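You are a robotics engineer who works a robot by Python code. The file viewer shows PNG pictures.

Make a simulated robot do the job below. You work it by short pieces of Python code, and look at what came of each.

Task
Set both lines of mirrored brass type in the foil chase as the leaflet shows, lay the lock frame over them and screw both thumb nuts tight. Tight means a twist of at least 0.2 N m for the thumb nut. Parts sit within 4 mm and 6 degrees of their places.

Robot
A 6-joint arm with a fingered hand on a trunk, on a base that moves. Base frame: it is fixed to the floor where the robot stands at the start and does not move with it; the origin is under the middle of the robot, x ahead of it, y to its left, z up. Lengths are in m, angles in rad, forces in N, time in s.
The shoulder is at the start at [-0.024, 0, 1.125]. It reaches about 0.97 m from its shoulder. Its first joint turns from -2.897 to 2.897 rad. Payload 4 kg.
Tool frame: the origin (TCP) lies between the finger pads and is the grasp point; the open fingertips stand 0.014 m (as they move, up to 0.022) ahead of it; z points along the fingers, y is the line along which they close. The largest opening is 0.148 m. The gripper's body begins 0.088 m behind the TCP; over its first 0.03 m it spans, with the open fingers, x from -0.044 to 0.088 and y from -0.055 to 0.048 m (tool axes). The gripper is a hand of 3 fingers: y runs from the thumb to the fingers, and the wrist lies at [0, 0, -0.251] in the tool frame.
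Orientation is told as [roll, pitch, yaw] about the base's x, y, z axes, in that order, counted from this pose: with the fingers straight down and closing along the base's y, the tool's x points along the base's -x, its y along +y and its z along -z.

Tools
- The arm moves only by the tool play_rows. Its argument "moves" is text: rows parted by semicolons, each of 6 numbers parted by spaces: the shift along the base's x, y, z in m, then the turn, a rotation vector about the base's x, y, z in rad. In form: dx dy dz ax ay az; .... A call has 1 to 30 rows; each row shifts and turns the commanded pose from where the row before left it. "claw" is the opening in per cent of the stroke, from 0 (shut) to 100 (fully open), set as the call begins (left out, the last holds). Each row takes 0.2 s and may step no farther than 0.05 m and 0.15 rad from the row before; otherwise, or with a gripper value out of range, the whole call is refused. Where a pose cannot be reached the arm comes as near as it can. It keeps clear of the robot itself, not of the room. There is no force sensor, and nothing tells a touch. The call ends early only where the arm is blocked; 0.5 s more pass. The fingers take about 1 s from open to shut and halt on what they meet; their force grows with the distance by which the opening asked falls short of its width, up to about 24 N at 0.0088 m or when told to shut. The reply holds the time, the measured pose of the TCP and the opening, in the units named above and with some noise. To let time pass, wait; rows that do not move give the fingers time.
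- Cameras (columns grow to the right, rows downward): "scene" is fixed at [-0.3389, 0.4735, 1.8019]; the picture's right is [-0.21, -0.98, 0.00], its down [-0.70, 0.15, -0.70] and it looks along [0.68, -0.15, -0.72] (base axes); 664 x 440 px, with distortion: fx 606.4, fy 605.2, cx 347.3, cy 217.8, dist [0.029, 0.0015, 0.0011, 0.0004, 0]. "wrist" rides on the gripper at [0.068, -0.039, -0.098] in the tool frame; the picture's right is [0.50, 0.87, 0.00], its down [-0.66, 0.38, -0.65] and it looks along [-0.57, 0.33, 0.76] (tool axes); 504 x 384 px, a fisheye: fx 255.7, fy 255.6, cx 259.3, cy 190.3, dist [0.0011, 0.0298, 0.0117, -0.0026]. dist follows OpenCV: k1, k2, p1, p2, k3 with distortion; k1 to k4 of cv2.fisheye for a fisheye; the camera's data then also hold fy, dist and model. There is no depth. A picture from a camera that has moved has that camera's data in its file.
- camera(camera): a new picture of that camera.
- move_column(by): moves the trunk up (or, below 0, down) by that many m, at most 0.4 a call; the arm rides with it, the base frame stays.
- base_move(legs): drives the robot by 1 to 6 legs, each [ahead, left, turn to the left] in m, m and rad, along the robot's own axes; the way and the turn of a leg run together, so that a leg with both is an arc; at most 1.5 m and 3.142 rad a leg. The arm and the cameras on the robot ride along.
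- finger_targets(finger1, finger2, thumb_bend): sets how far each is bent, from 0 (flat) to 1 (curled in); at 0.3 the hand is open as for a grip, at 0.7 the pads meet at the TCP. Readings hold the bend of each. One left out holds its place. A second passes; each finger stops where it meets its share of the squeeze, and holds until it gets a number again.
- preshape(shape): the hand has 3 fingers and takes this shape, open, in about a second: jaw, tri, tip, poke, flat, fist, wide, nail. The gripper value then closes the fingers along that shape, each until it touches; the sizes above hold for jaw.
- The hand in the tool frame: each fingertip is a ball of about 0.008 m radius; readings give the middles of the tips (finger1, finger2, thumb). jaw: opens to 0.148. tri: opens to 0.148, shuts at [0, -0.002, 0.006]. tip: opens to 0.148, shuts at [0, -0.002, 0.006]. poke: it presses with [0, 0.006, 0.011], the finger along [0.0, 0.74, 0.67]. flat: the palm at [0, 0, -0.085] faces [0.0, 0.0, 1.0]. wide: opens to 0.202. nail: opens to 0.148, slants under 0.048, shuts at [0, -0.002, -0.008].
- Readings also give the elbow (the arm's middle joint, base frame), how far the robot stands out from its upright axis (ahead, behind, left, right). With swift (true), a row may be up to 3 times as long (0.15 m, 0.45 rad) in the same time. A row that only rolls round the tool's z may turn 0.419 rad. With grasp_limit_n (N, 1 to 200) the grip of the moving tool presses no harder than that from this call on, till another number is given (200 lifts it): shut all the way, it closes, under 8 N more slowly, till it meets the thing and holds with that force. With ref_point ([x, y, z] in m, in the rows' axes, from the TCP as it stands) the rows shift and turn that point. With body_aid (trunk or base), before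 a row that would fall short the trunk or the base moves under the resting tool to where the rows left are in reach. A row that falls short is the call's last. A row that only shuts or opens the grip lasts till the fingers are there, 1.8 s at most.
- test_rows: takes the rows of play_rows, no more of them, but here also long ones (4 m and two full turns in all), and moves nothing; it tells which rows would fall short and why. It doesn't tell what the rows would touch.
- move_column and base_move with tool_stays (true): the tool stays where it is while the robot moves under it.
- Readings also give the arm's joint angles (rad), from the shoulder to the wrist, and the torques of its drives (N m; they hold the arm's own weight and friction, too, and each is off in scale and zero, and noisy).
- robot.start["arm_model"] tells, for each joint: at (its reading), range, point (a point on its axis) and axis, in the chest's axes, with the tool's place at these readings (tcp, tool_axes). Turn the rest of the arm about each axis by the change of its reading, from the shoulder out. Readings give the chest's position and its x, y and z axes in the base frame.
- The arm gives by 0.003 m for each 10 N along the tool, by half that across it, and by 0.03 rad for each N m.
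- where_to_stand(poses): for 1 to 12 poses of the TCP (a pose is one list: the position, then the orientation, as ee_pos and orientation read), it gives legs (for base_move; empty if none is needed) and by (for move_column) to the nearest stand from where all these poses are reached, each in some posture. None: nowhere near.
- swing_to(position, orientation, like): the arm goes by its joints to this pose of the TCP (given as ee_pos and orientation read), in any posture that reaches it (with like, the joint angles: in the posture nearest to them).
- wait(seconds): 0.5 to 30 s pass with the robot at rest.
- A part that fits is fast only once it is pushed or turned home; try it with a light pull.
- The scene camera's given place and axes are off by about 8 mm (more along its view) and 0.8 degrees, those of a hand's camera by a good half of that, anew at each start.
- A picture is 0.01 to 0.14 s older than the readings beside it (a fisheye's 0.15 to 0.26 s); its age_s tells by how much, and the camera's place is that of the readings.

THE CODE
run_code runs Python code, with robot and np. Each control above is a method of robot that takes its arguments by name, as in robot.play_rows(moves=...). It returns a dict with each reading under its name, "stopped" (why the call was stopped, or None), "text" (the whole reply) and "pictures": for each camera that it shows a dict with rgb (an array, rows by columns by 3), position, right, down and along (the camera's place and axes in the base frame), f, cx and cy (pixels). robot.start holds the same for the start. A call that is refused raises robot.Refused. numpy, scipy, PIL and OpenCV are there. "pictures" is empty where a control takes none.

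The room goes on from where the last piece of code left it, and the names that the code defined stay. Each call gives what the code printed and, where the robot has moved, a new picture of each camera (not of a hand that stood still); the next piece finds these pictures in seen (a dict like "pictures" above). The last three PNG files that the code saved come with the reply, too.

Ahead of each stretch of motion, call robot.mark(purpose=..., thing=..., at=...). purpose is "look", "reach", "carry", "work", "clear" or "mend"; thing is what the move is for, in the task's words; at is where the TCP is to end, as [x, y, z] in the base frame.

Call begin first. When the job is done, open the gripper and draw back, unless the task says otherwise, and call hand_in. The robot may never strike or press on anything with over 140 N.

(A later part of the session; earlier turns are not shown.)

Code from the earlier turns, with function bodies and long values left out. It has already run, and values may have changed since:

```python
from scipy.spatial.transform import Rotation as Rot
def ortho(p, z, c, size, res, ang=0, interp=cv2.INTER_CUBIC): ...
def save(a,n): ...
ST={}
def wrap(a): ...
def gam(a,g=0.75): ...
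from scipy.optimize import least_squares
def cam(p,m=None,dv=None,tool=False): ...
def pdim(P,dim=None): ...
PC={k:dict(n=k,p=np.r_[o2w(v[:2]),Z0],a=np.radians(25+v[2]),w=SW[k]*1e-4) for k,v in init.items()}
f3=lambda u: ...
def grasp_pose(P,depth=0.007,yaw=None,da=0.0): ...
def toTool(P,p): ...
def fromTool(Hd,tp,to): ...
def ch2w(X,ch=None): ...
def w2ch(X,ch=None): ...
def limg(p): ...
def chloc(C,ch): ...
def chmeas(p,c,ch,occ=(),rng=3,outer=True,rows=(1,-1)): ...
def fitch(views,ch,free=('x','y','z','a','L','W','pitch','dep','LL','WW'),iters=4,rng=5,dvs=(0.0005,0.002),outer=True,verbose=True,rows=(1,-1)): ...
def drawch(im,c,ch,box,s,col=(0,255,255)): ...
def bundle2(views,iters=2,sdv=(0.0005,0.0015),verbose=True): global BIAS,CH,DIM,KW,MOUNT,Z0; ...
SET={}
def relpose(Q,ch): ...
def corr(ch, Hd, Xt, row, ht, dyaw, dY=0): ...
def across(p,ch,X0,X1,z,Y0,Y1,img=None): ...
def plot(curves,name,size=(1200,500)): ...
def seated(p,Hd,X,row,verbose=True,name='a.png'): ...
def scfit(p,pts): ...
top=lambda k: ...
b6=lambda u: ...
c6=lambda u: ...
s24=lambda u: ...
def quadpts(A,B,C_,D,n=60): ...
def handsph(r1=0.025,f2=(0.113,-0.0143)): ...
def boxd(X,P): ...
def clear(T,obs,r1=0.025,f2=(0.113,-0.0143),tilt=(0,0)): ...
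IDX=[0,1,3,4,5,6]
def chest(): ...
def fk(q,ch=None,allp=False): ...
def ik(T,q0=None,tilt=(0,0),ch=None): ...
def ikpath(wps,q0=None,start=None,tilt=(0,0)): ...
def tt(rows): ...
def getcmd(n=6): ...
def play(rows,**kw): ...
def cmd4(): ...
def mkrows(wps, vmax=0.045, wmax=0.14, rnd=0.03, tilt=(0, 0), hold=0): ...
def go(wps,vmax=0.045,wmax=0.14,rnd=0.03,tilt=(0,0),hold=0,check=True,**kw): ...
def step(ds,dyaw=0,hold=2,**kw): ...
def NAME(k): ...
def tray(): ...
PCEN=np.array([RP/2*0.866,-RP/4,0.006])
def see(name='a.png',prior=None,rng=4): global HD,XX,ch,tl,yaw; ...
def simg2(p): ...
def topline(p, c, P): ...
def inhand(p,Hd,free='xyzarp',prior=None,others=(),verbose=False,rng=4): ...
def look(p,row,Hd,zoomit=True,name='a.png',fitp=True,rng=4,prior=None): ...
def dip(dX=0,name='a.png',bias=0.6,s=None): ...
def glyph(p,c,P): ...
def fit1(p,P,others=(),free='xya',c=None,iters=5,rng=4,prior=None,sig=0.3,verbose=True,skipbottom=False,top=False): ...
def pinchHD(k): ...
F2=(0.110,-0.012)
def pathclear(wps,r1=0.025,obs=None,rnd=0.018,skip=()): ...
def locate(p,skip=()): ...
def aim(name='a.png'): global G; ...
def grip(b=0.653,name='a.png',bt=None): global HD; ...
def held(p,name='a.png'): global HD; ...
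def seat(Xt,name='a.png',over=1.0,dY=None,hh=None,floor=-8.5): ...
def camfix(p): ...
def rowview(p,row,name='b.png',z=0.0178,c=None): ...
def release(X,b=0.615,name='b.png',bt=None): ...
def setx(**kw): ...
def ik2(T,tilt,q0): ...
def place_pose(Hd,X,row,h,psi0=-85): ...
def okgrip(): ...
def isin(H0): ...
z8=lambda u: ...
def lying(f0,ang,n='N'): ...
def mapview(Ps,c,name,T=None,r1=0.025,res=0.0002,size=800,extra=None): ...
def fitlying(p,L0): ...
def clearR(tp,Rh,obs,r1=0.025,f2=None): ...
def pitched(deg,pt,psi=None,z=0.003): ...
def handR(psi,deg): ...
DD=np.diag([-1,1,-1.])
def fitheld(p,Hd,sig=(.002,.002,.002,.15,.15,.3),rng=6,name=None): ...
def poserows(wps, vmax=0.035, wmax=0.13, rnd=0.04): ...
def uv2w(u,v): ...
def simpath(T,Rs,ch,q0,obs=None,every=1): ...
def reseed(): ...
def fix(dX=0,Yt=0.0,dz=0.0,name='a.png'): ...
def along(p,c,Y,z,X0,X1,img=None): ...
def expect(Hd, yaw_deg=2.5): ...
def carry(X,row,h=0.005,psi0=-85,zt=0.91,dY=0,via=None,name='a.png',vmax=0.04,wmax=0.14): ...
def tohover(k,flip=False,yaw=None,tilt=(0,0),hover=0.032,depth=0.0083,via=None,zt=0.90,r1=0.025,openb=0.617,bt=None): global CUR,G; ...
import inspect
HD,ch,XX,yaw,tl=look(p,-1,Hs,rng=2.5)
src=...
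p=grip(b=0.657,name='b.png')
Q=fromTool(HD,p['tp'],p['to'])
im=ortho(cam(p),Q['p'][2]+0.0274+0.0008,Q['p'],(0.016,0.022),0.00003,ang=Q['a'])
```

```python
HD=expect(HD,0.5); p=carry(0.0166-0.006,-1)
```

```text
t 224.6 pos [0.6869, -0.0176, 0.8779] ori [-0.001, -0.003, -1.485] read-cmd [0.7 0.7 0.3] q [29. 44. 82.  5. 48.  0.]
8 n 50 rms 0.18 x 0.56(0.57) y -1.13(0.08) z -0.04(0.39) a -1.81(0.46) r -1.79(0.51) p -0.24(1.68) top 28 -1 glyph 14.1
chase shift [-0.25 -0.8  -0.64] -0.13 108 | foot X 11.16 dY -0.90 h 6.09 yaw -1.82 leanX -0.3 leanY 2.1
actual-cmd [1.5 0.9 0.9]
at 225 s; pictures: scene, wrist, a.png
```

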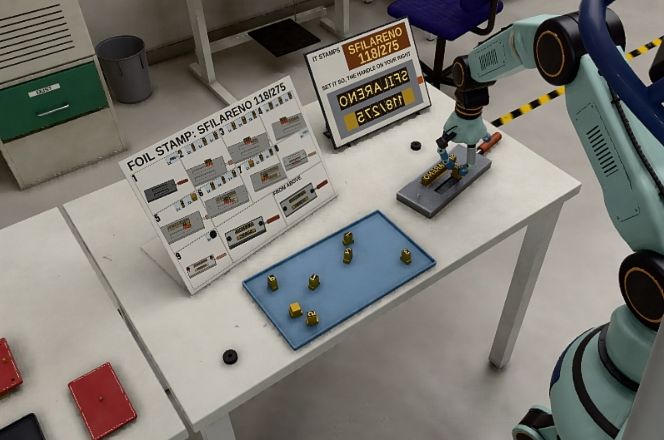

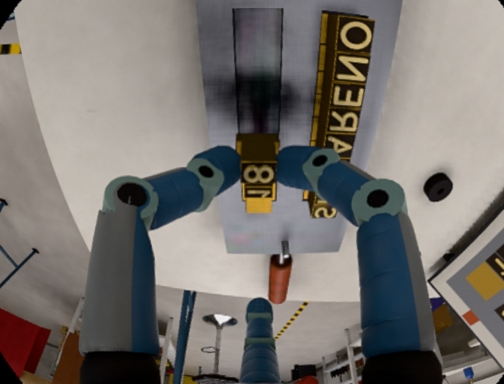

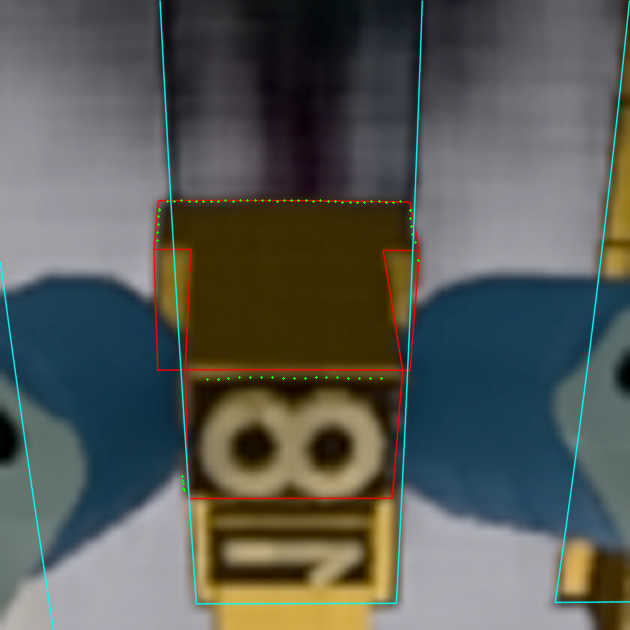

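```python
H0=dict(HD); p=dip(bias=0.5)
if isin(H0):
    p=seat(0.0168,over=1.0,name='c.png'); p=release(0.0166,b=0.637,bt=0.618)
```

```text
t 226.1 asked [ 0.    1.2  -9.79] dyaw 1.8 tips [0.0143, 0.0078, 0.0059] [0.0001, -0.0177, 0.0048] tau -22.44 -5.72
8 n 49 rms 0.13 x -0.22(0.67) y 0.04(0.08) z 0.27(0.80) a -0.13(0.44) r 0.14(0.53) p 0.08(1.69) top 31 1 glyph 14.0
chase shift [-1.37  0.55 -1.88] -0.01 117 | foot X 10.97 dY -0.10 h -2.88 yaw -0.05 leanX -0.2 leanY 2.1
actual-cmd [1.3 0.6 1.5]
in moved in hand -0.09
t 227.2 asked [ 6.83 -0.35 -5.62] tips [0.0143, 0.0078, 0.0059] [0.0001, -0.0177, 0.0048] tau -21.97 -5.67
if unmoved in the hand: X 17.01 dY -0.95 h -9.02
at 228 s; pictures: scene, wrist, a.png, c.png, b.png
```

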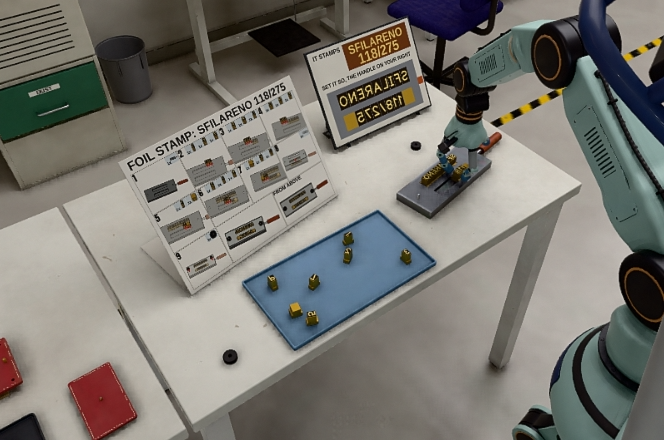

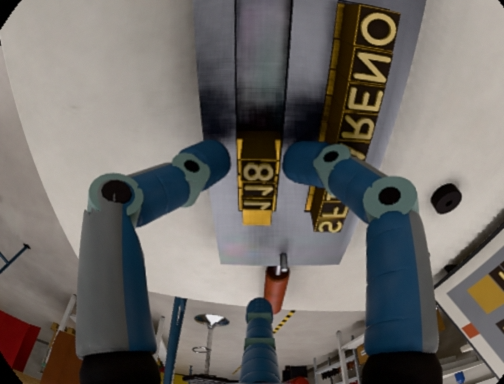

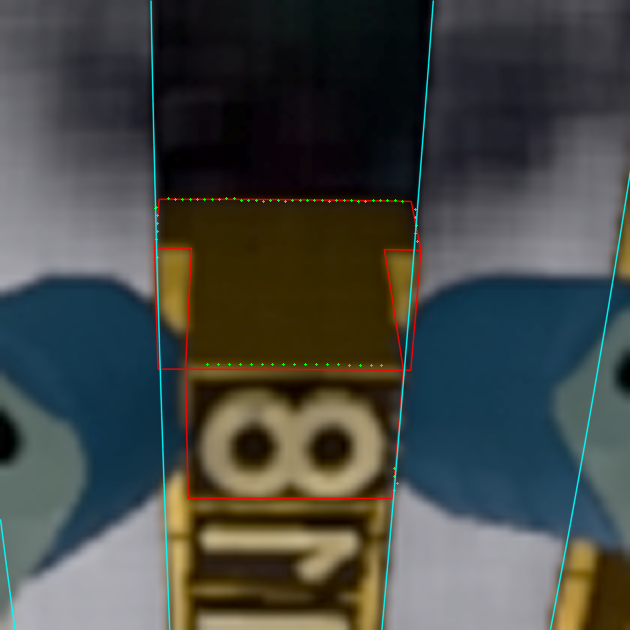

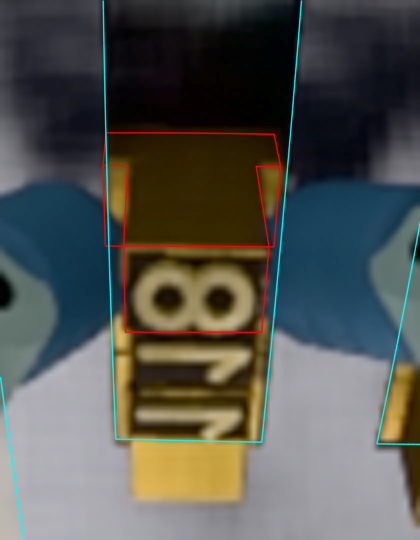

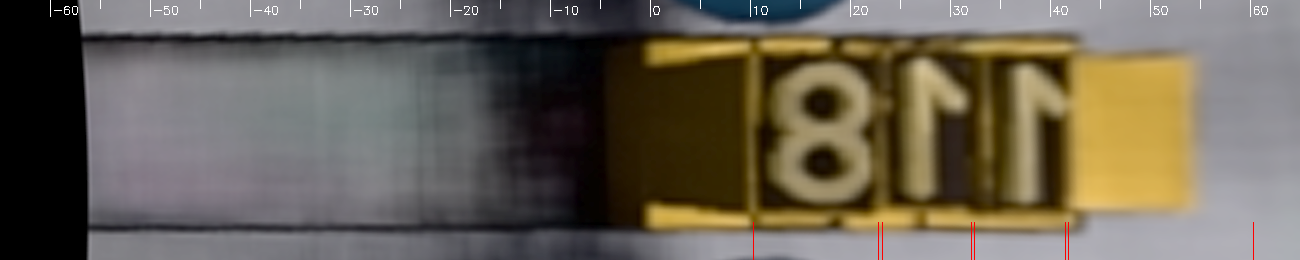

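```python
r=tohover('/',yaw=-14); p=aim()
```

```text
path (-0.2, 'A', 0, 0) grasp [(17.9, '2', 0), (20.4, 'leaf', 1)]
t 230.9 pos [0.5529, 0.2868, 0.8852] ori [0.002, 0.0, -0.239] read-cmd [-1.8  1.7 -1. ] q [ -4.  43.  81.  -1.  49. -35.]
[0.61, 0.05, 0.61] [0.0209, 0.0119, 0.0066] [-0.0004, -0.0253, 0.0059]
view 4 [ 1.5 -0.5  1.6 -0.5  0.2  0.3] actual-cmd [-0.1  0.9  0.8]
/ n 102 rms 0.23 x -0.07(0.07) y 0.09(0.06) a 0.81(0.58)  
shift [ -0.   -0.6 -32.3] dyaw 0.9
at 232 s; pictures: scene, wrist, a.png
```

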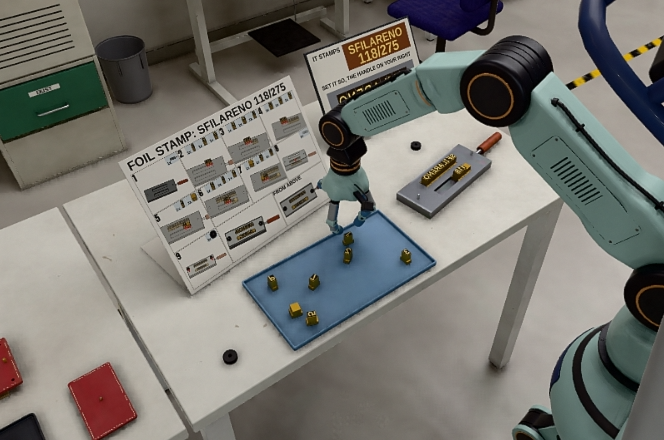

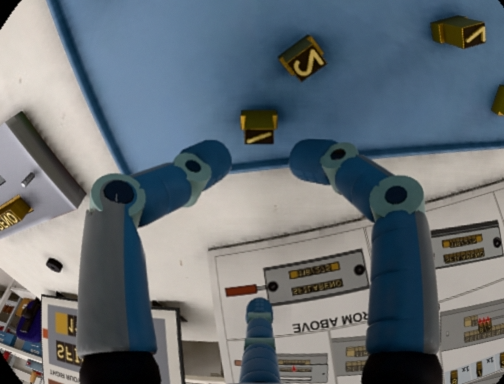

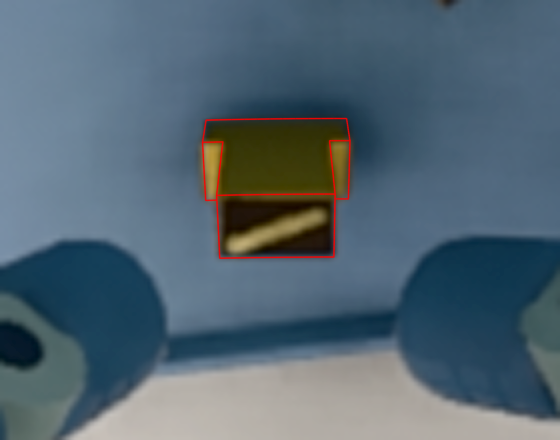

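```python
p=grip(b=0.657,name='b.png'); okgrip(); HD=expect(HD,1.0); p=carry(0.0052-0.006,-1)
```

```text
t 232.9 pos [0.5558, 0.2863, 0.8553] ori [-0.001, 0.0, -0.221] read-cmd [1.1 1.8 1.4] q [ -4.  46.  80.  -1.  46. -36.]
[0.65, 0.05, 0.66] 0.0156
view 1 [ 0.1 -0.3 -0.6 -0.4 -0.1  0.4] actual-cmd [1.  1.5 1.1]
/ n 79 rms 0.17 x 0.28(0.05) y 0.50(0.08) a -0.50(0.51)  
in hand a,b,z [-12.    0.2  25.5]
t 237.3 pos [0.6808, -0.0075, 0.8772] ori [0.004, -0.002, -1.489] read-cmd [ 0.3  3.2 -0.4] q [28. 43. 84.  5. 46.  1.]
/ n 44 rms 0.19 x 0.59(0.59) y -1.11(0.08) z -0.05(0.39) a -0.86(0.43) r 0.47(0.50) p 0.04(1.68) top 33 -1 glyph 13.7
chase shift [-2.01 -0.29  0.26] -0.01 101 | foot X -0.75 dY 0.70 h 4.44 yaw -0.71 leanX -0.2 leanY -0.7
actual-cmd [ 1.7  1.8 -0.7]
at 237 s; pictures: scene, wrist, b.png, a.png
```

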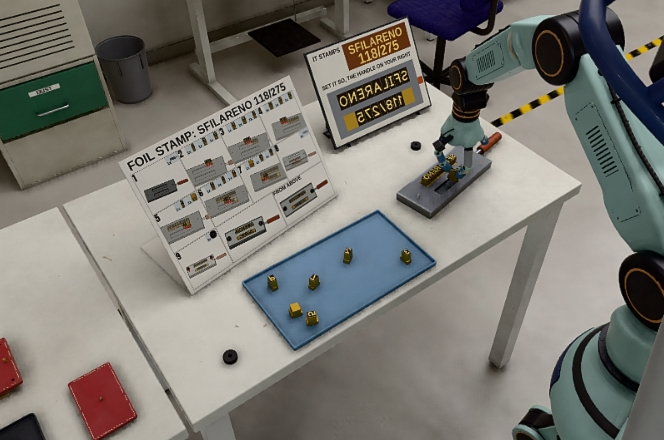

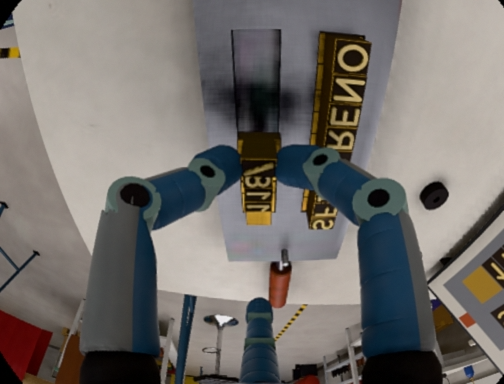

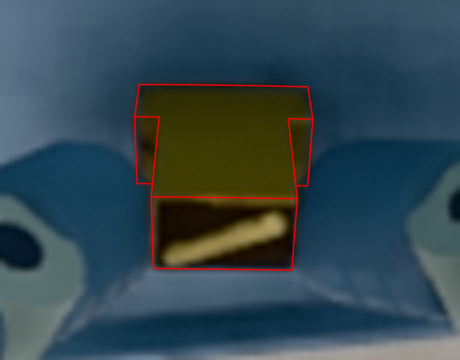

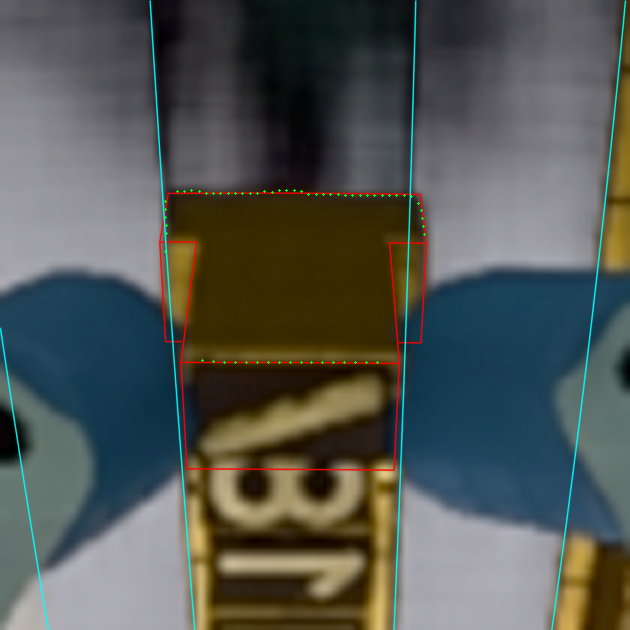

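```python
H0=dict(HD); p=dip(s=-1,bias=0.5)
if isin(H0):
    p=seat(0.0053,over=1.0,name='c.png'); p=release(0.0051,b=0.637,bt=0.618)
```

```text
t 238.9 asked [ 0.   -1.   -8.14] dyaw 0.7 tips [0.0155, 0.0077, 0.006] [-0.0001, -0.0175, 0.0062] tau -21.41 -5.24
/ n 46 rms 0.15 x -0.38(0.69) y 0.23(0.08) z 0.57(0.84) a -0.21(0.43) r 1.35(0.50) p 0.03(1.68) top 46 1 glyph 13.7
chase shift [-0.71  0.61 -0.99] -0.07 103 | foot X -0.95 dY -0.24 h -1.32 yaw -0.34 leanX -0.1 leanY -2.1
actual-cmd [1.3 1.2 1.1]
in moved in hand -0.05
t 239.9 asked [ 7.25  0.52 -7.18] tips [0.0147, 0.0075, 0.006] [-0.0001, -0.0175, 0.0062] tau -21.87 -5.59
if unmoved in the hand: X 5.20 dY 0.91 h -9.35
at 241 s; pictures: scene, wrist, a.png, c.png, b.png
```

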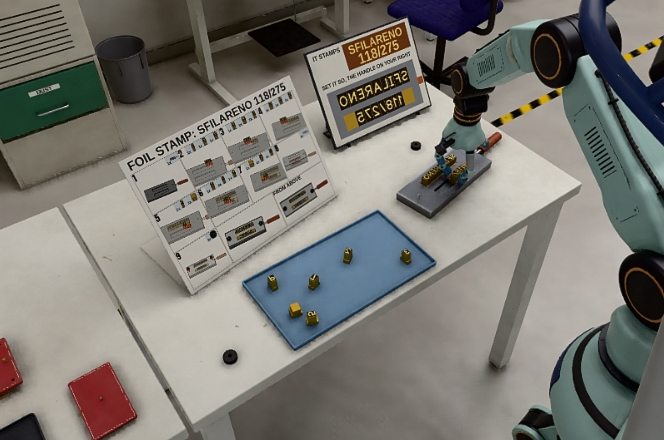

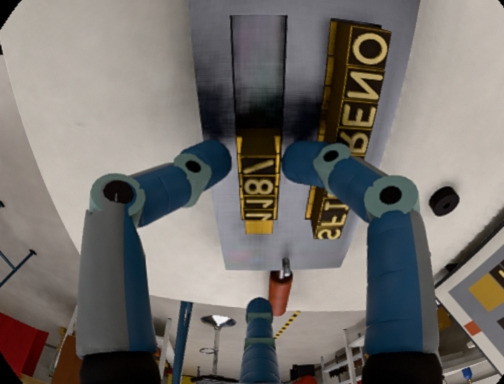

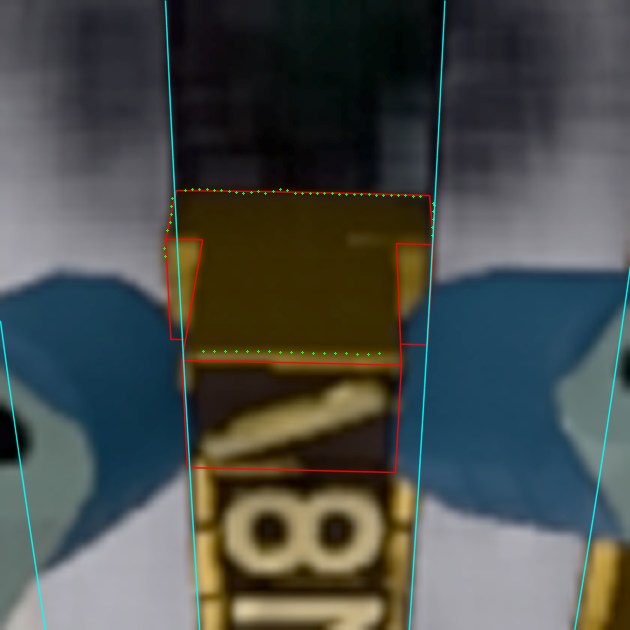

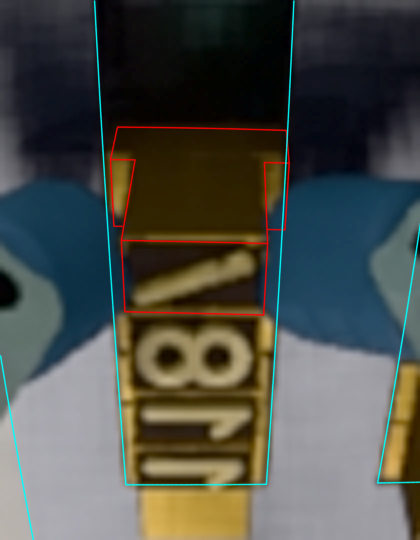

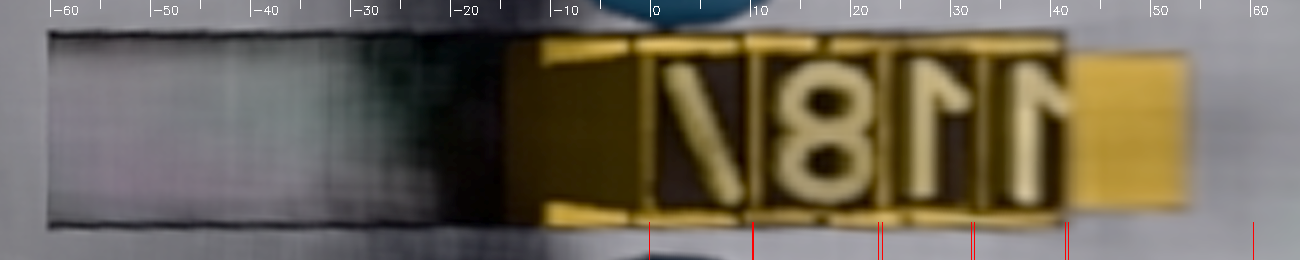

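```python
r=tohover('2',yaw=-152); p=aim()
```

```text
path (-2.6, '8', 0, 0) grasp [(21.1, '3', 1), (45.9, '7', 0)]
t 243.4 pos [0.491, 0.2881, 0.8858] ori [-0.001, -0.001, -2.647] read-cmd [ 0.7  4.9 -0.4] q [ -8.  37.  93.  -2.  43. 108.]
[0.61, 0.05, 0.61] [0.0206, 0.0137, 0.0064] [0.0003, -0.0241, 0.0056]
view 5 [ 0.3 -1.7  0.6 -0.1 -0.3 -1. ] actual-cmd [1.  2.8 0.5]
2 n 109 rms 0.19 x -0.00(0.06) y 0.08(0.06) a -1.02(0.52)  
shift [ -1.2  -2.7 -32. ] dyaw -1.3
at 244 s; pictures: scene, wrist, a.png
```

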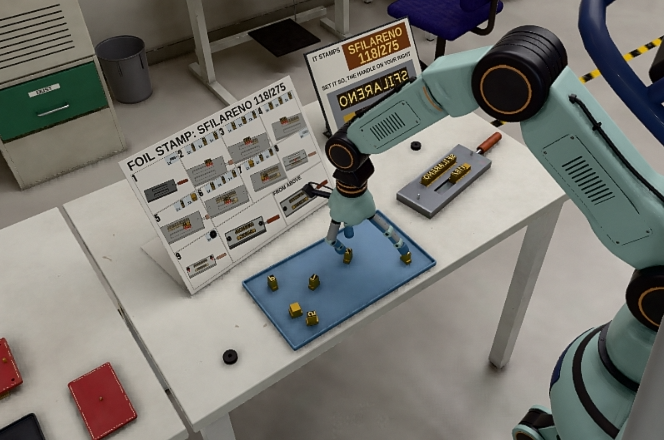

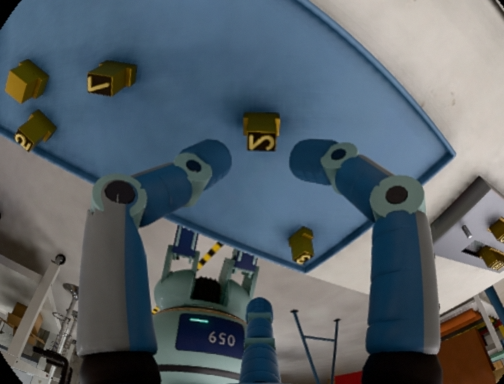

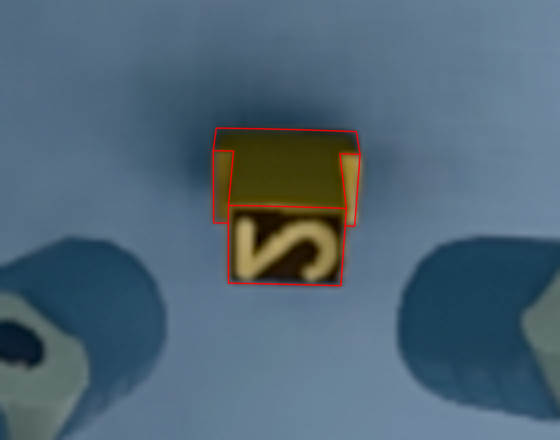

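```python
p=grip(b=0.657,name='b.png'); okgrip(); HD=expect(HD,0.7); p=carry(-0.0068-0.006,-1)
```

```text
t 245.4 pos [0.4896, 0.2819, 0.8547] ori [0.002, -0.002, -2.675] read-cmd [0.5 1.4 0.5] q [ -8.  40.  94.  -2.  39. 109.]
[0.65, 0.05, 0.65] 0.0155
view 3 [-0.1  0.3  0.4  1.5  0.5  0.3] actual-cmd [0.3 1.6 1.1]
2 n 82 rms 0.16 x 0.10(0.07) y -0.53(0.06) a -0.18(0.48)  
in hand a,b,z [-12.2   0.2  25.8]
t 249.6 pos [0.6733, 0.0025, 0.8785] ori [0.001, -0.001, -1.488] read-cmd [-0.3  3.6  0.6] q [27. 43. 85.  5. 46.  2.]
2 n 54 rms 0.22 x 0.89(0.53) y 0.53(0.08) z -0.11(0.38) a 5.39(0.46) r 1.20(0.48) p -1.31(1.51) top 32 1 glyph 14.0
chase shift [-1.41 -0.96  0.55] -0.15 91 | foot X -13.23 dY 2.95 h 5.19 yaw 5.46 leanX -1.3 leanY -1.2
actual-cmd [1.3 3.  0.1]
at 250 s; pictures: scene, wrist, b.png, a.png
```

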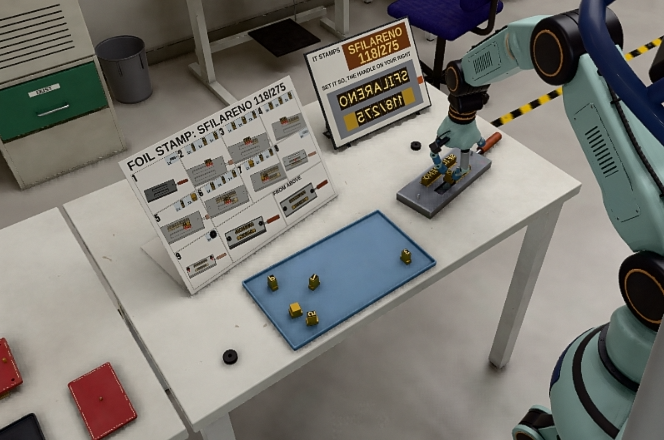

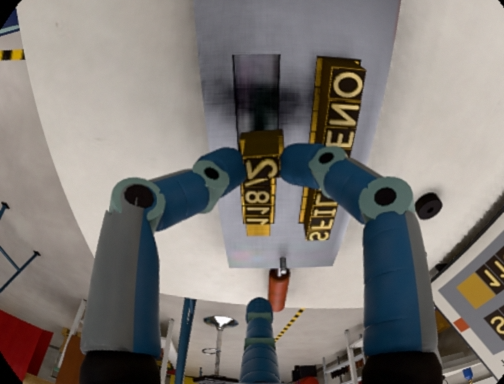

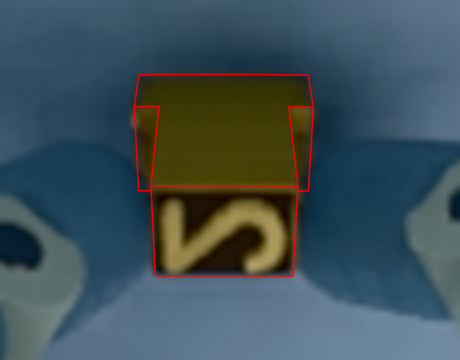

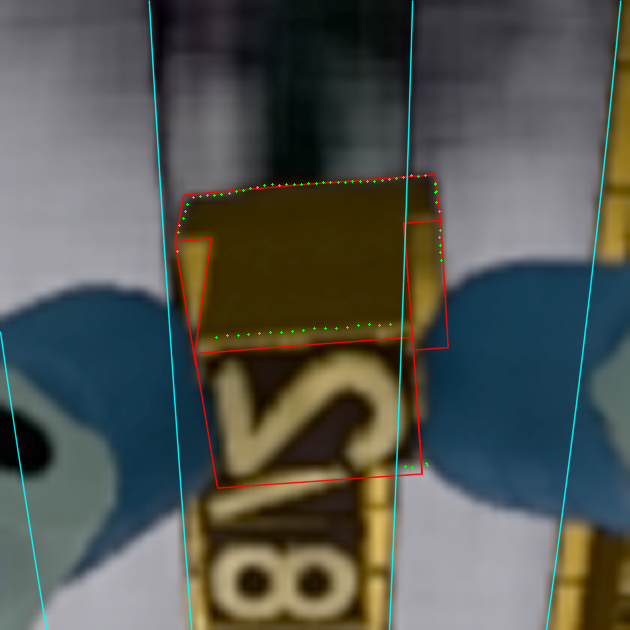

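```python
p=fix(dX=0,Yt=0.2,dz=-1.5)
```

```text
2 n 61 rms 0.19 x -0.35(0.45) y 0.01(0.08) z -0.15(0.38) a 0.37(0.37) r 0.70(0.36) p -1.41(1.17) top 32 1 glyph 14.1
chase shift [0.15 0.3  0.23] 0.04 95 | foot X -11.51 dY -0.03 h 2.91 yaw 0.50 leanX -2.8 leanY -1.7
actual-cmd [ 1.8  1.4 -0.6]
at 251 s; pictures: scene, wrist, a.png
```

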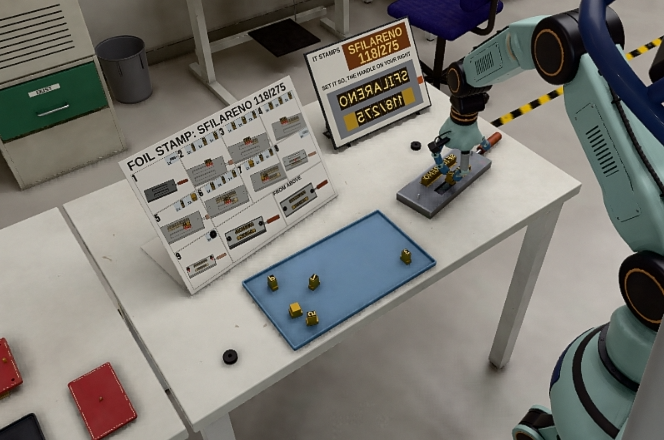

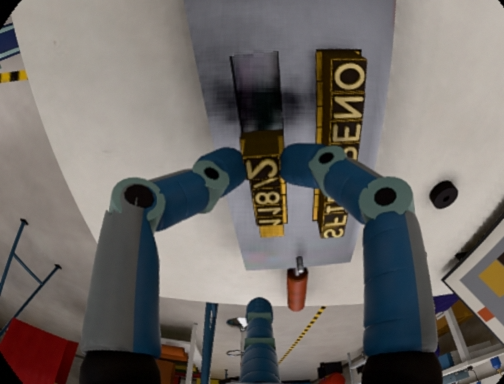

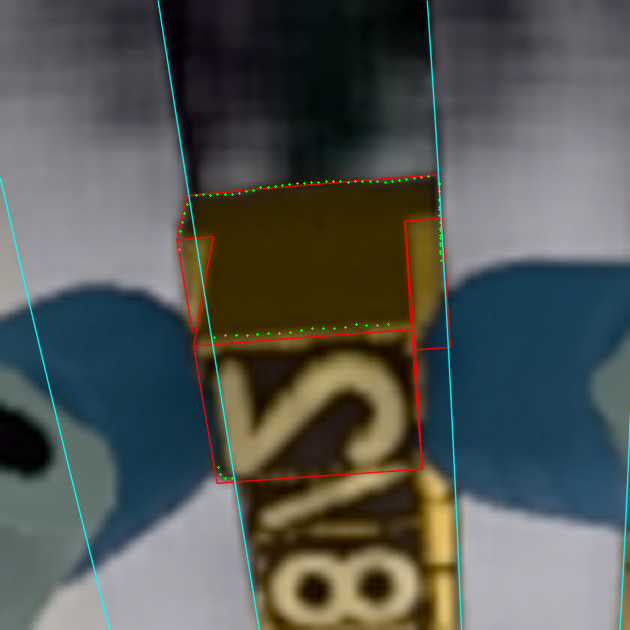

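```python
H0=dict(HD); p=dip(s=-1,bias=0.5)
if isin(H0):
    p=seat(-0.0064,over=1.2,name='c.png'); p=release(-0.0066,b=0.637,bt=0.618)
```

```text
t 251.8 asked [ 0.   -0.27 -6.61] dyaw 0.0 tips [0.0165, 0.0091, 0.0053] [0.0006, -0.016, 0.006] tau -21.26 -5.18
2 n 56 rms 0.13 x -0.17(0.58) y 0.06(0.08) z -0.24(0.74) a -0.32(0.44) r 0.08(0.46) p 1.06(0.94) top 29 1 glyph 14.3
chase shift [-0.97 -0.39  0.79] -0.05 101 | foot X -11.91 dY -0.96 h -2.31 yaw 0.26 leanX -1.7 leanY -1.9
actual-cmd [1.3 0.8 1.1]
in moved in hand -0.62
t 252.9 asked [ 6.71  0.85 -6.19] tips [0.0165, 0.0091, 0.0053] [0.0006, -0.016, 0.006] tau -22.09 -5.23
if unmoved in the hand: X -5.67 dY 0.73 h -8.57
at 254 s; pictures: scene, wrist, a.png, c.png, b.png
```

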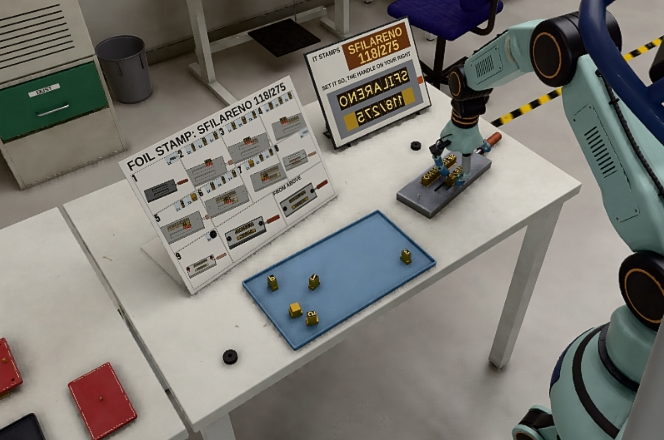

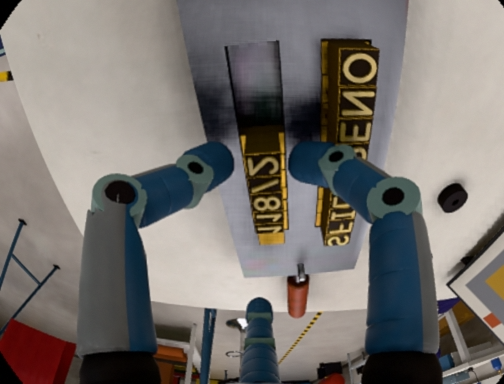

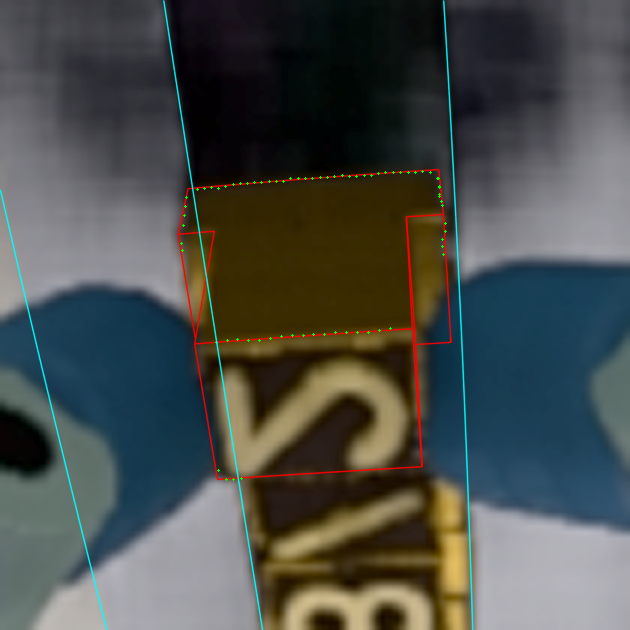

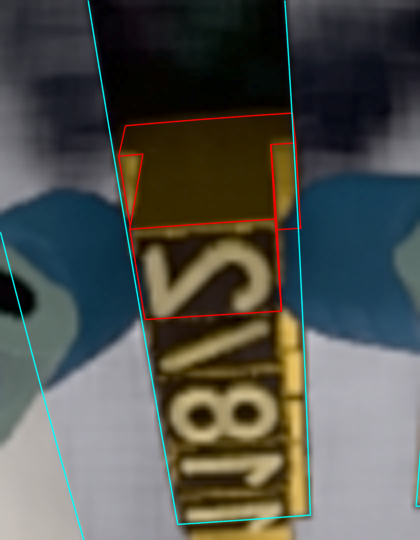

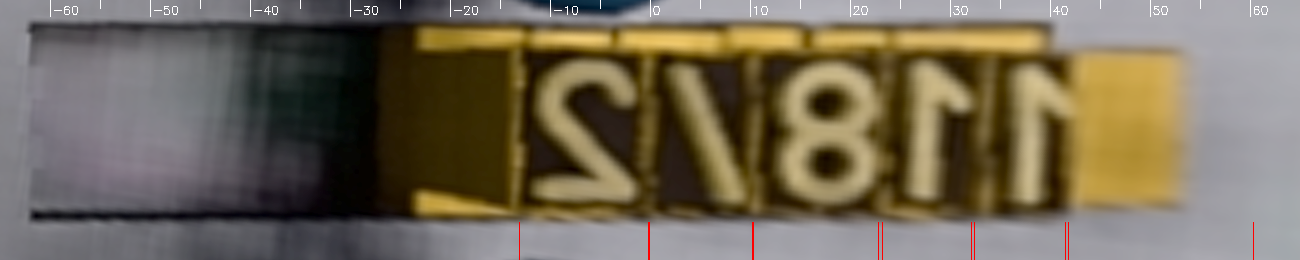

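```python
r=tohover('7',yaw=12); p=aim()
```

```text
path (-4.3, '/', 0, 0) grasp [(25.7, 'Q2', 0), (42.3, '5', 0)]
Traceback (most recent call last):
  File "code130", line 1, in <module>
    r=tohover('7',yaw=12); p=aim()
AssertionError
at 254 s; pictures: none, as the robot has not moved
```

```python
src=src.replace("assert pc[0]>-3.0 and (pc[0]>0.5 or pc[3]==0)","assert pc[0]>0.5 or pc[3]==0")
exec(src)
P=PC['7']; G_=grasp_pose(P,depth=0.0083); G_[3]=np.radians(12)+wrap(G_[3]-np.radians(12))
c=cmd4(); up=c.copy(); up[2]=0.9; H_=G_+(0,0,.032,0); H2=H_.copy(); H2[2]=0.9
for z in np.arange(c[2],0.9,0.005): print(round(z,3),clear(np.r_[c[:2],z,c[3]],list(SET.values()),0.02,F2)[:2])
```

```text
0.864 [(-3.0, '2', 0), (-2.4, '/', 0)]
0.869 [(-3.0, '2', 0), (-2.4, '/', 0)]
0.874 [(-1.6, '2', 0), (-1.1, '/', 0)]
0.879 [(1.9, '2', 0), (2.3, '/', 0)]
0.884 [(6.1, '2', 0), (6.4, '/', 0)]
0.889 [(10.7, '2', 0), (11.0, '/', 0)]
0.894 [(15.5, '2', 0), (15.7, '/', 0)]
0.899 [(20.3, '2', 0), (20.5, '/', 0)]
at 254 s; pictures: none, as the robot has not moved
```

```python
r=tohover('7',yaw=12); p=aim()
```

```text
path (-4.3, '/', 0, 0) grasp [(25.7, 'Q2', 0), (42.3, '5', 0)]
t 257.6 pos [0.446, 0.3843, 0.8865] ori [0.0, 0.002, 0.213] read-cmd [-2.2  1.3  0.3] q [-18.  43.  80.  -3.  49. -46.]
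[0.61, 0.05, 0.61] [0.0212, 0.0119, 0.0053] [0.0002, -0.0252, 0.0063]
view 4 [ 1.   0.6  1.3 -0.2 -0.1 -0.5] actual-cmd [-1.2  1.9  1.7]
7 n 107 rms 0.20 x -0.06(0.06) y -0.17(0.06) a -1.12(0.55)  
shift [  1.3  -2.2 -33.3] dyaw -1.0
at 258 s; pictures: scene, wrist, a.png
```

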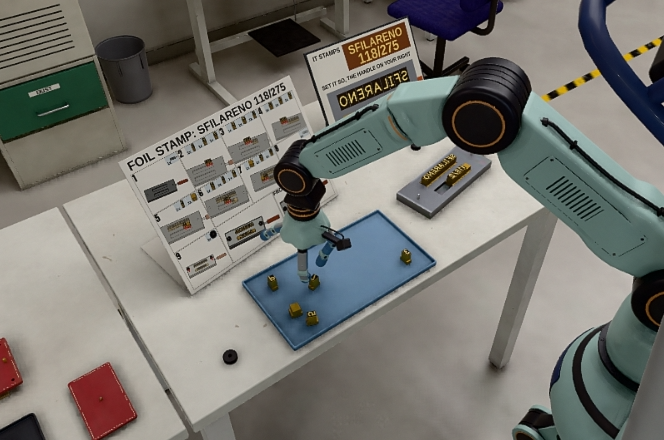

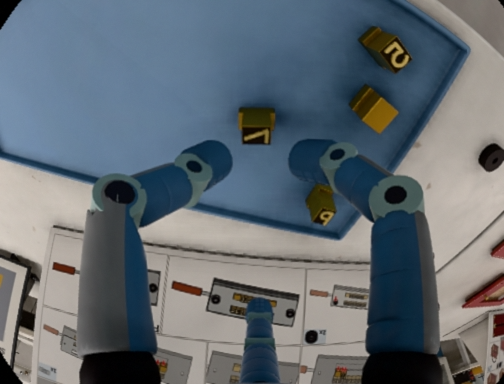

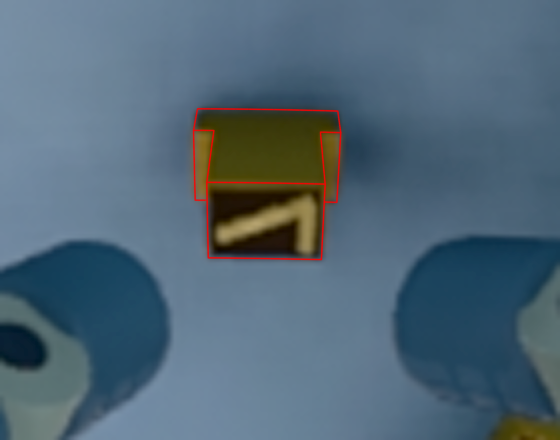

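```python
p=grip(b=0.657,name='b.png'); okgrip(); HD=expect(HD,1.0); p=carry(-0.0195-0.006,-1,dY=-0.0005)
```

```text
t 259.6 pos [0.4491, 0.3814, 0.8525] ori [-0.001, 0.002, 0.196] read-cmd [-0.4  0.6 -0.4] q [-17.  46.  81.  -3.  46. -45.]
[0.65, 0.05, 0.65] 0.015
view 3 [ 0.1  0.7  1.5  0.1  0.5 -2.3] actual-cmd [-0.2  1.1  1.5]
7 n 81 rms 0.14 x 1.42(0.06) y -0.19(0.07) a -1.75(0.46)  
in hand a,b,z [-10.4   0.1  24.9]
t 264.6 pos [0.6671, 0.0125, 0.8769] ori [0.001, -0.001, -1.491] read-cmd [ 2.3  2.  -0.1] q [25. 42. 86.  5. 45.  4.]
7 n 51 rms 0.18 x 0.96(0.58) y 0.07(0.08) z -0.00(0.38) a -3.40(0.48) r 0.11(0.56) p -0.12(1.68) top 36 1 glyph 13.8
chase shift [ 0.99 -0.37 -0.85] -0.02 96 | foot X -26.01 dY 2.21 h 5.91 yaw -3.36 leanX -0.3 leanY -0.1
actual-cmd [2.  3.1 0.7]
at 265 s; pictures: scene, wrist, b.png, a.png
```

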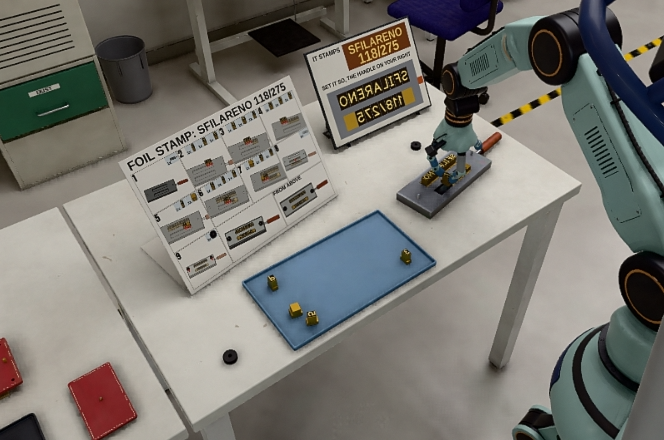

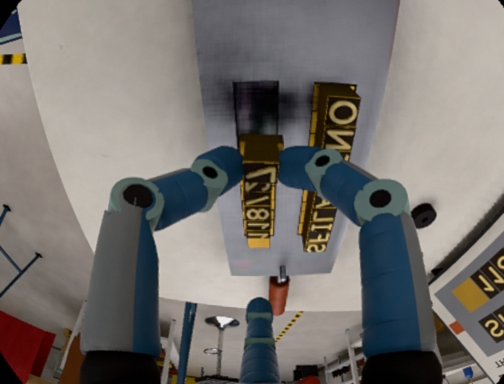

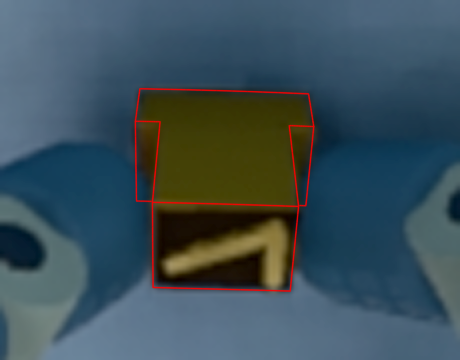

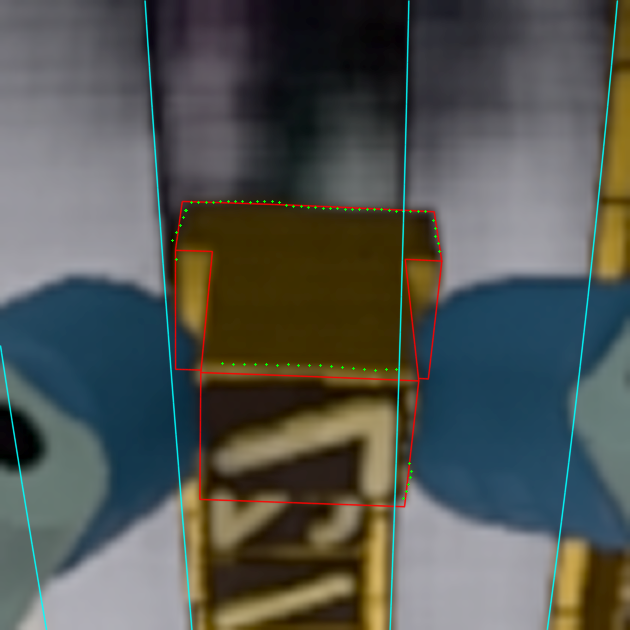

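```python
H0=dict(HD); p=dip(s=-1,bias=0.4)
if isin(H0):
    p=seat(-0.0192,over=1.3,name='c.png'); p=release(-0.0194,b=0.637,bt=0.618)
```

```text
t 266.4 asked [ 0.   -2.61 -9.61] dyaw 3.4 tips [0.0141, 0.0091, 0.0058] [-0.0005, -0.0171, 0.0065] tau -20.74 -5.23
7 n 46 rms 0.15 x 0.08(0.68) y 0.25(0.08) z 0.51(0.82) a -0.95(0.46) r 3.22(0.52) p -0.04(1.68) top 38 1 glyph 13.8
chase shift [-1.33  0.95 -0.35] -0.18 96 | foot X -25.27 dY -0.21 h -3.73 yaw -0.81 leanX -0.2 leanY -3.5
actual-cmd [1.4 1.8 0.2]
in moved in hand 0.36
t 267.5 asked [ 7.37  0.77 -4.77] tips [0.0149, 0.0088, 0.0063] [-0.0005, -0.0171, 0.0065] tau -21.47 -5.75
if unmoved in the hand: X -18.77 dY 1.24 h -7.94
at 268 s; pictures: scene, wrist, a.png, c.png, b.png
```

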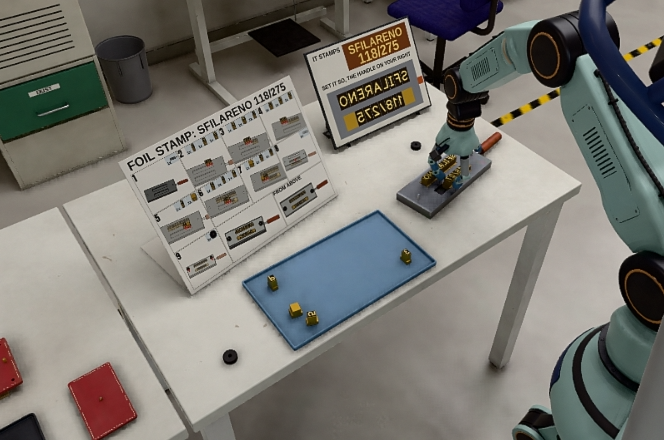

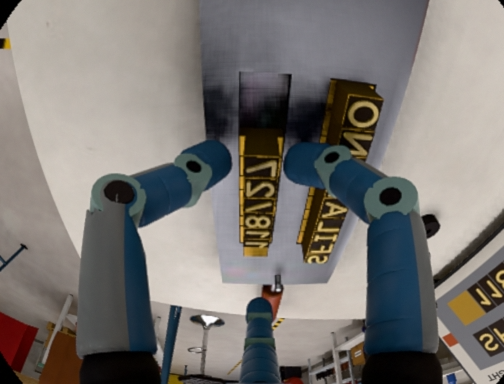

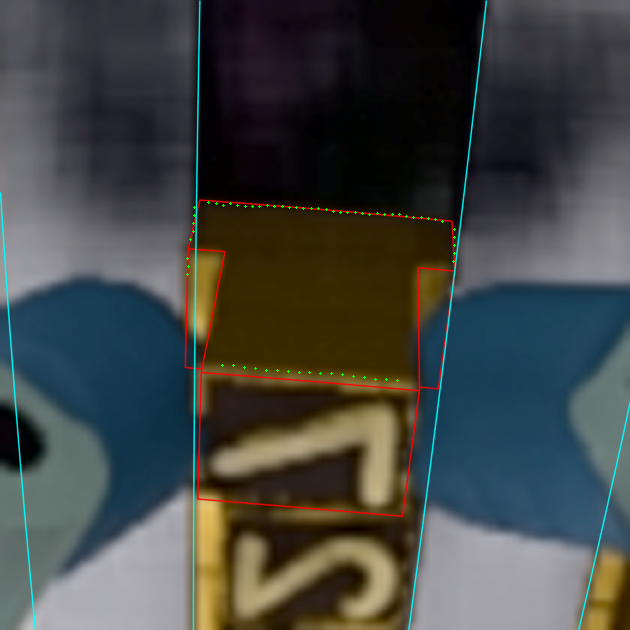

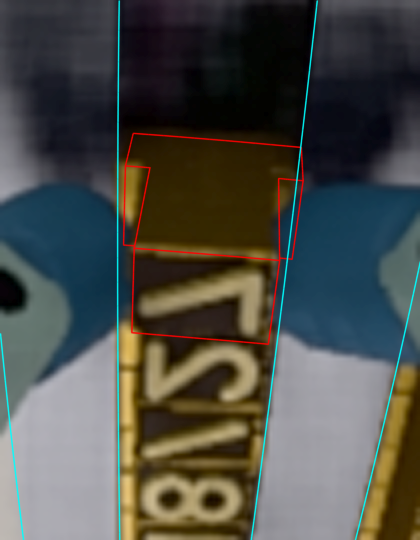

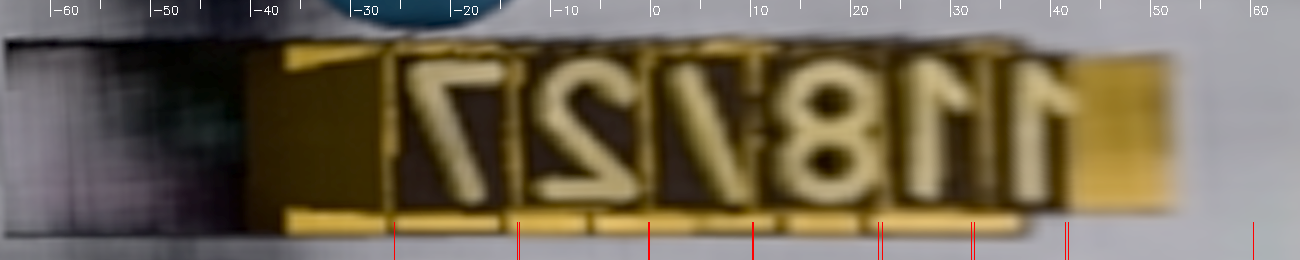

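```python
def ikR(tp,Rt,q0):
    q0=np.array(q0,float)
    def f(v):
        q=q0.copy(); q[IDX]=v; p,R=fk(q,None); return np.r_[p-tp,0.2*Rot.from_matrix(R@Rt.T).as_rotvec()]
    s=least_squares(f,q0[IDX]); q=q0.copy(); q[IDX]=s.x; return q,np.linalg.norm(s.fun)
P=PC['5']; obs=[O for O in tray() if O['n']!='5']
for psi,j7 in((152.1,-3.0),(-207.9,3.0)):
  for deg in(-16,-12,-8,0,8,12,16):
    Rh=(handR(np.radians(psi),deg)).as_matrix()@DD
    for dz in (0,0.045):
        tp=P['p']+(0,0,pdim(P)[3]-0.0083+dz)-Rh@PCEN
        q0=np.array(ST['joint angles']); q0[6]=j7; q0[0]=-0.45
        q,e=ikR(tp,Rh,q0)
        print(psi,deg,dz,np.degrees(q[IDX]).round(1),round(e,4),clearR(tp,Rh,obs) if dz==0 else '')
```

```text
152.1 -16 0 [ -34.1   40.1   99.3  -36.2   33.7 -141.2] 0.0 ([(8.0, 'Q2', 0), (90.0, 'P', 0)], 'lowest', [0.8417, 0.8252, 0.9069])
152.1 -16 0.045 [ -34.4   35.1   99.5  -32.5   37.8 -145.5] 0.0 
152.1 -12 0 [ -32.4   40.    97.9  -27.7   34.  -150.3] 0.0 ([(7.8, 'Q2', 0), (88.1, 'P', 0)], 'lowest', [0.8416, 0.8336, 0.9097])
152.1 -12 0.045 [ -32.7   35.1   98.   -24.9   38.4 -153.5] 0.0 
152.1 -8 0 [ -30.7   40.2   96.3  -19.6   35.2 -158.9] 0.0 ([(7.4, 'Q2', 0), (85.9, 'P', 0)], 'lowest', [0.8415, 0.842, 0.912])
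152.1 -8 0.045 [ -31.    35.4   96.3  -17.6   39.8 -161.1] 0.0 
152.1 0 0 [ -27.4   41.2   92.5   -5.5   39.6 -173.8] 0.0 ([(6.2, 'Q2', 0), (80.4, 'P', 0)], 'lowest', [0.8412, 0.8587, 0.9147])
152.1 0 0.045 [ -27.7   36.6   92.5   -5.    44.3 -174.1] 0.0 
152.1 8 0 [ -24.2   43.1   88.1    5.2   46.1 -184.8] 0.0 ([(5.0, 'Q2', 0), (72.9, 'P', 0)], 'lowest', [0.8409, 0.8751, 0.9151])
152.1 8 0.045 [ -24.4   38.6   88.     4.8   50.6 -184. ] 0.0 
152.1 12 0 [ -22.7   44.4   85.6    9.4   49.8 -189. ] 0.0 ([(4.1, 'Q2', 0), (69.1, 'P', 0)], 'lowest', [0.8407, 0.883, 0.9144])
152.1 12 0.045 [ -22.9   40.    85.6    8.9   54.2 -187.9] 0.0 
152.1 16 0 [ -21.2   45.9   83.    13.    53.8 -192.5] 0.0 ([(3.2, 'Q2', 0), (65.3, 'P', 0)], 'lowest', [0.8405, 0.8907, 0.9095])
152.1 16 0.045 [ -21.4   41.5   83.1   12.4   58.  -191.2] 0.0 
-207.9 -16 0 [-34.1  40.1  99.3 -36.2  33.7 218.8] 0.0 ([(8.0, 'Q2', 0), (90.0, 'P', 0)], 'lowest', [0.8417, 0.8252, 0.9069])
-207.9 -16 0.045 [-34.4  35.1  99.5 -32.5  37.8 214.5] 0.0 
-207.9 -12 0 [-32.4  40.   97.9 -27.7  34.  209.7] 0.0 ([(7.8, 'Q2', 0), (88.1, 'P', 0)], 'lowest', [0.8416, 0.8336, 0.9097])
-207.9 -12 0.045 [-32.7  35.1  98.  -24.9  38.4 206.5] 0.0 
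-207.9 -8 0 [-30.7  40.2  96.3 -19.6  35.2 201.1] 0.0 ([(7.4, 'Q2', 0), (85.9, 'P', 0)], 'lowest', [0.8415, 0.842, 0.912])
-207.9 -8 0.045 [-31.   35.4  96.3 -17.6  39.8 198.9] 0.0 
-207.9 0 0 [-27.4  41.2  92.5  -5.5  39.6 186.2] 0.0 ([(6.2, 'Q2', 0), (80.4, 'P', 0)], 'lowest', [0.8412, 0.8587, 0.9147])
-207.9 0 0.045 [-27.7  36.6  92.5  -5.   44.3 185.9] 0.0 
-207.9 8 0 [-24.2  43.1  88.1   5.2  46.1 175.2] 0.0 ([(5.0, 'Q2', 0), (72.9, 'P', 0)], 'lowest', [0.8409, 0.8751, 0.9151])
-207.9 8 0.045 [-24.4  38.6  88.    4.8  50.6 176. ] 0.0 
-207.9 12 0 [-22.7  44.4  85.6   9.4  49.8 171. ] 0.0 ([(4.1, 'Q2', 0), (69.1, 'P', 0)], 'lowest', [0.8407, 0.883, 0.9144])
-207.9 12 0.045 [-22.9  40.   85.6   8.9  54.2 172.1] 0.0 
-207.9 16 0 [-21.2  45.9  83.   13.   53.8 167.5] 0.0 ([(3.2, 'Q2', 0), (65.3, 'P', 0)], 'lowest', [0.8405, 0.8907, 0.9095])
-207.9 16 0.045 [-21.4  41.5  83.1  12.4  58.  168.8] 0.0
at 268 s; pictures: none, as the robot has not moved
```

```python
psi=np.radians(152.1); b_=np.array([-np.sin(psi+np.pi/6),np.cos(psi+np.pi/6)]); tv=tuple(b_*np.radians(4.5))
r=tohover('5',yaw=152,tilt=tv,zt=0.905); p=aim()
```

```text
path (-2.5, '2', 0, 0) grasp [(6.2, 'Q2', 0), (80.3, 'P', 0)]
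t 275.8 pos [0.3409, 0.3956, 0.8884] ori [-0.035, 0.067, 2.651] read-cmd [-0.   1.2  2.2] q [ -29.   37.   94.  -12.   41. -167.]
[0.61, 0.05, 0.61] [0.0221, 0.0126, 0.0059] [-0.0008, -0.0253, 0.0062]
view 2 [-0.2 -0.2  0.  -0.1  0.1 -0.2] actual-cmd [-0.2  0.8  2.4]
5 n 105 rms 0.21 x 0.06(0.06) y -0.01(0.06) a -0.48(0.54)  
shift [ -0.2  -0.7 -34.8] dyaw -0.2
at 277 s; pictures: scene, wrist, a.png
```

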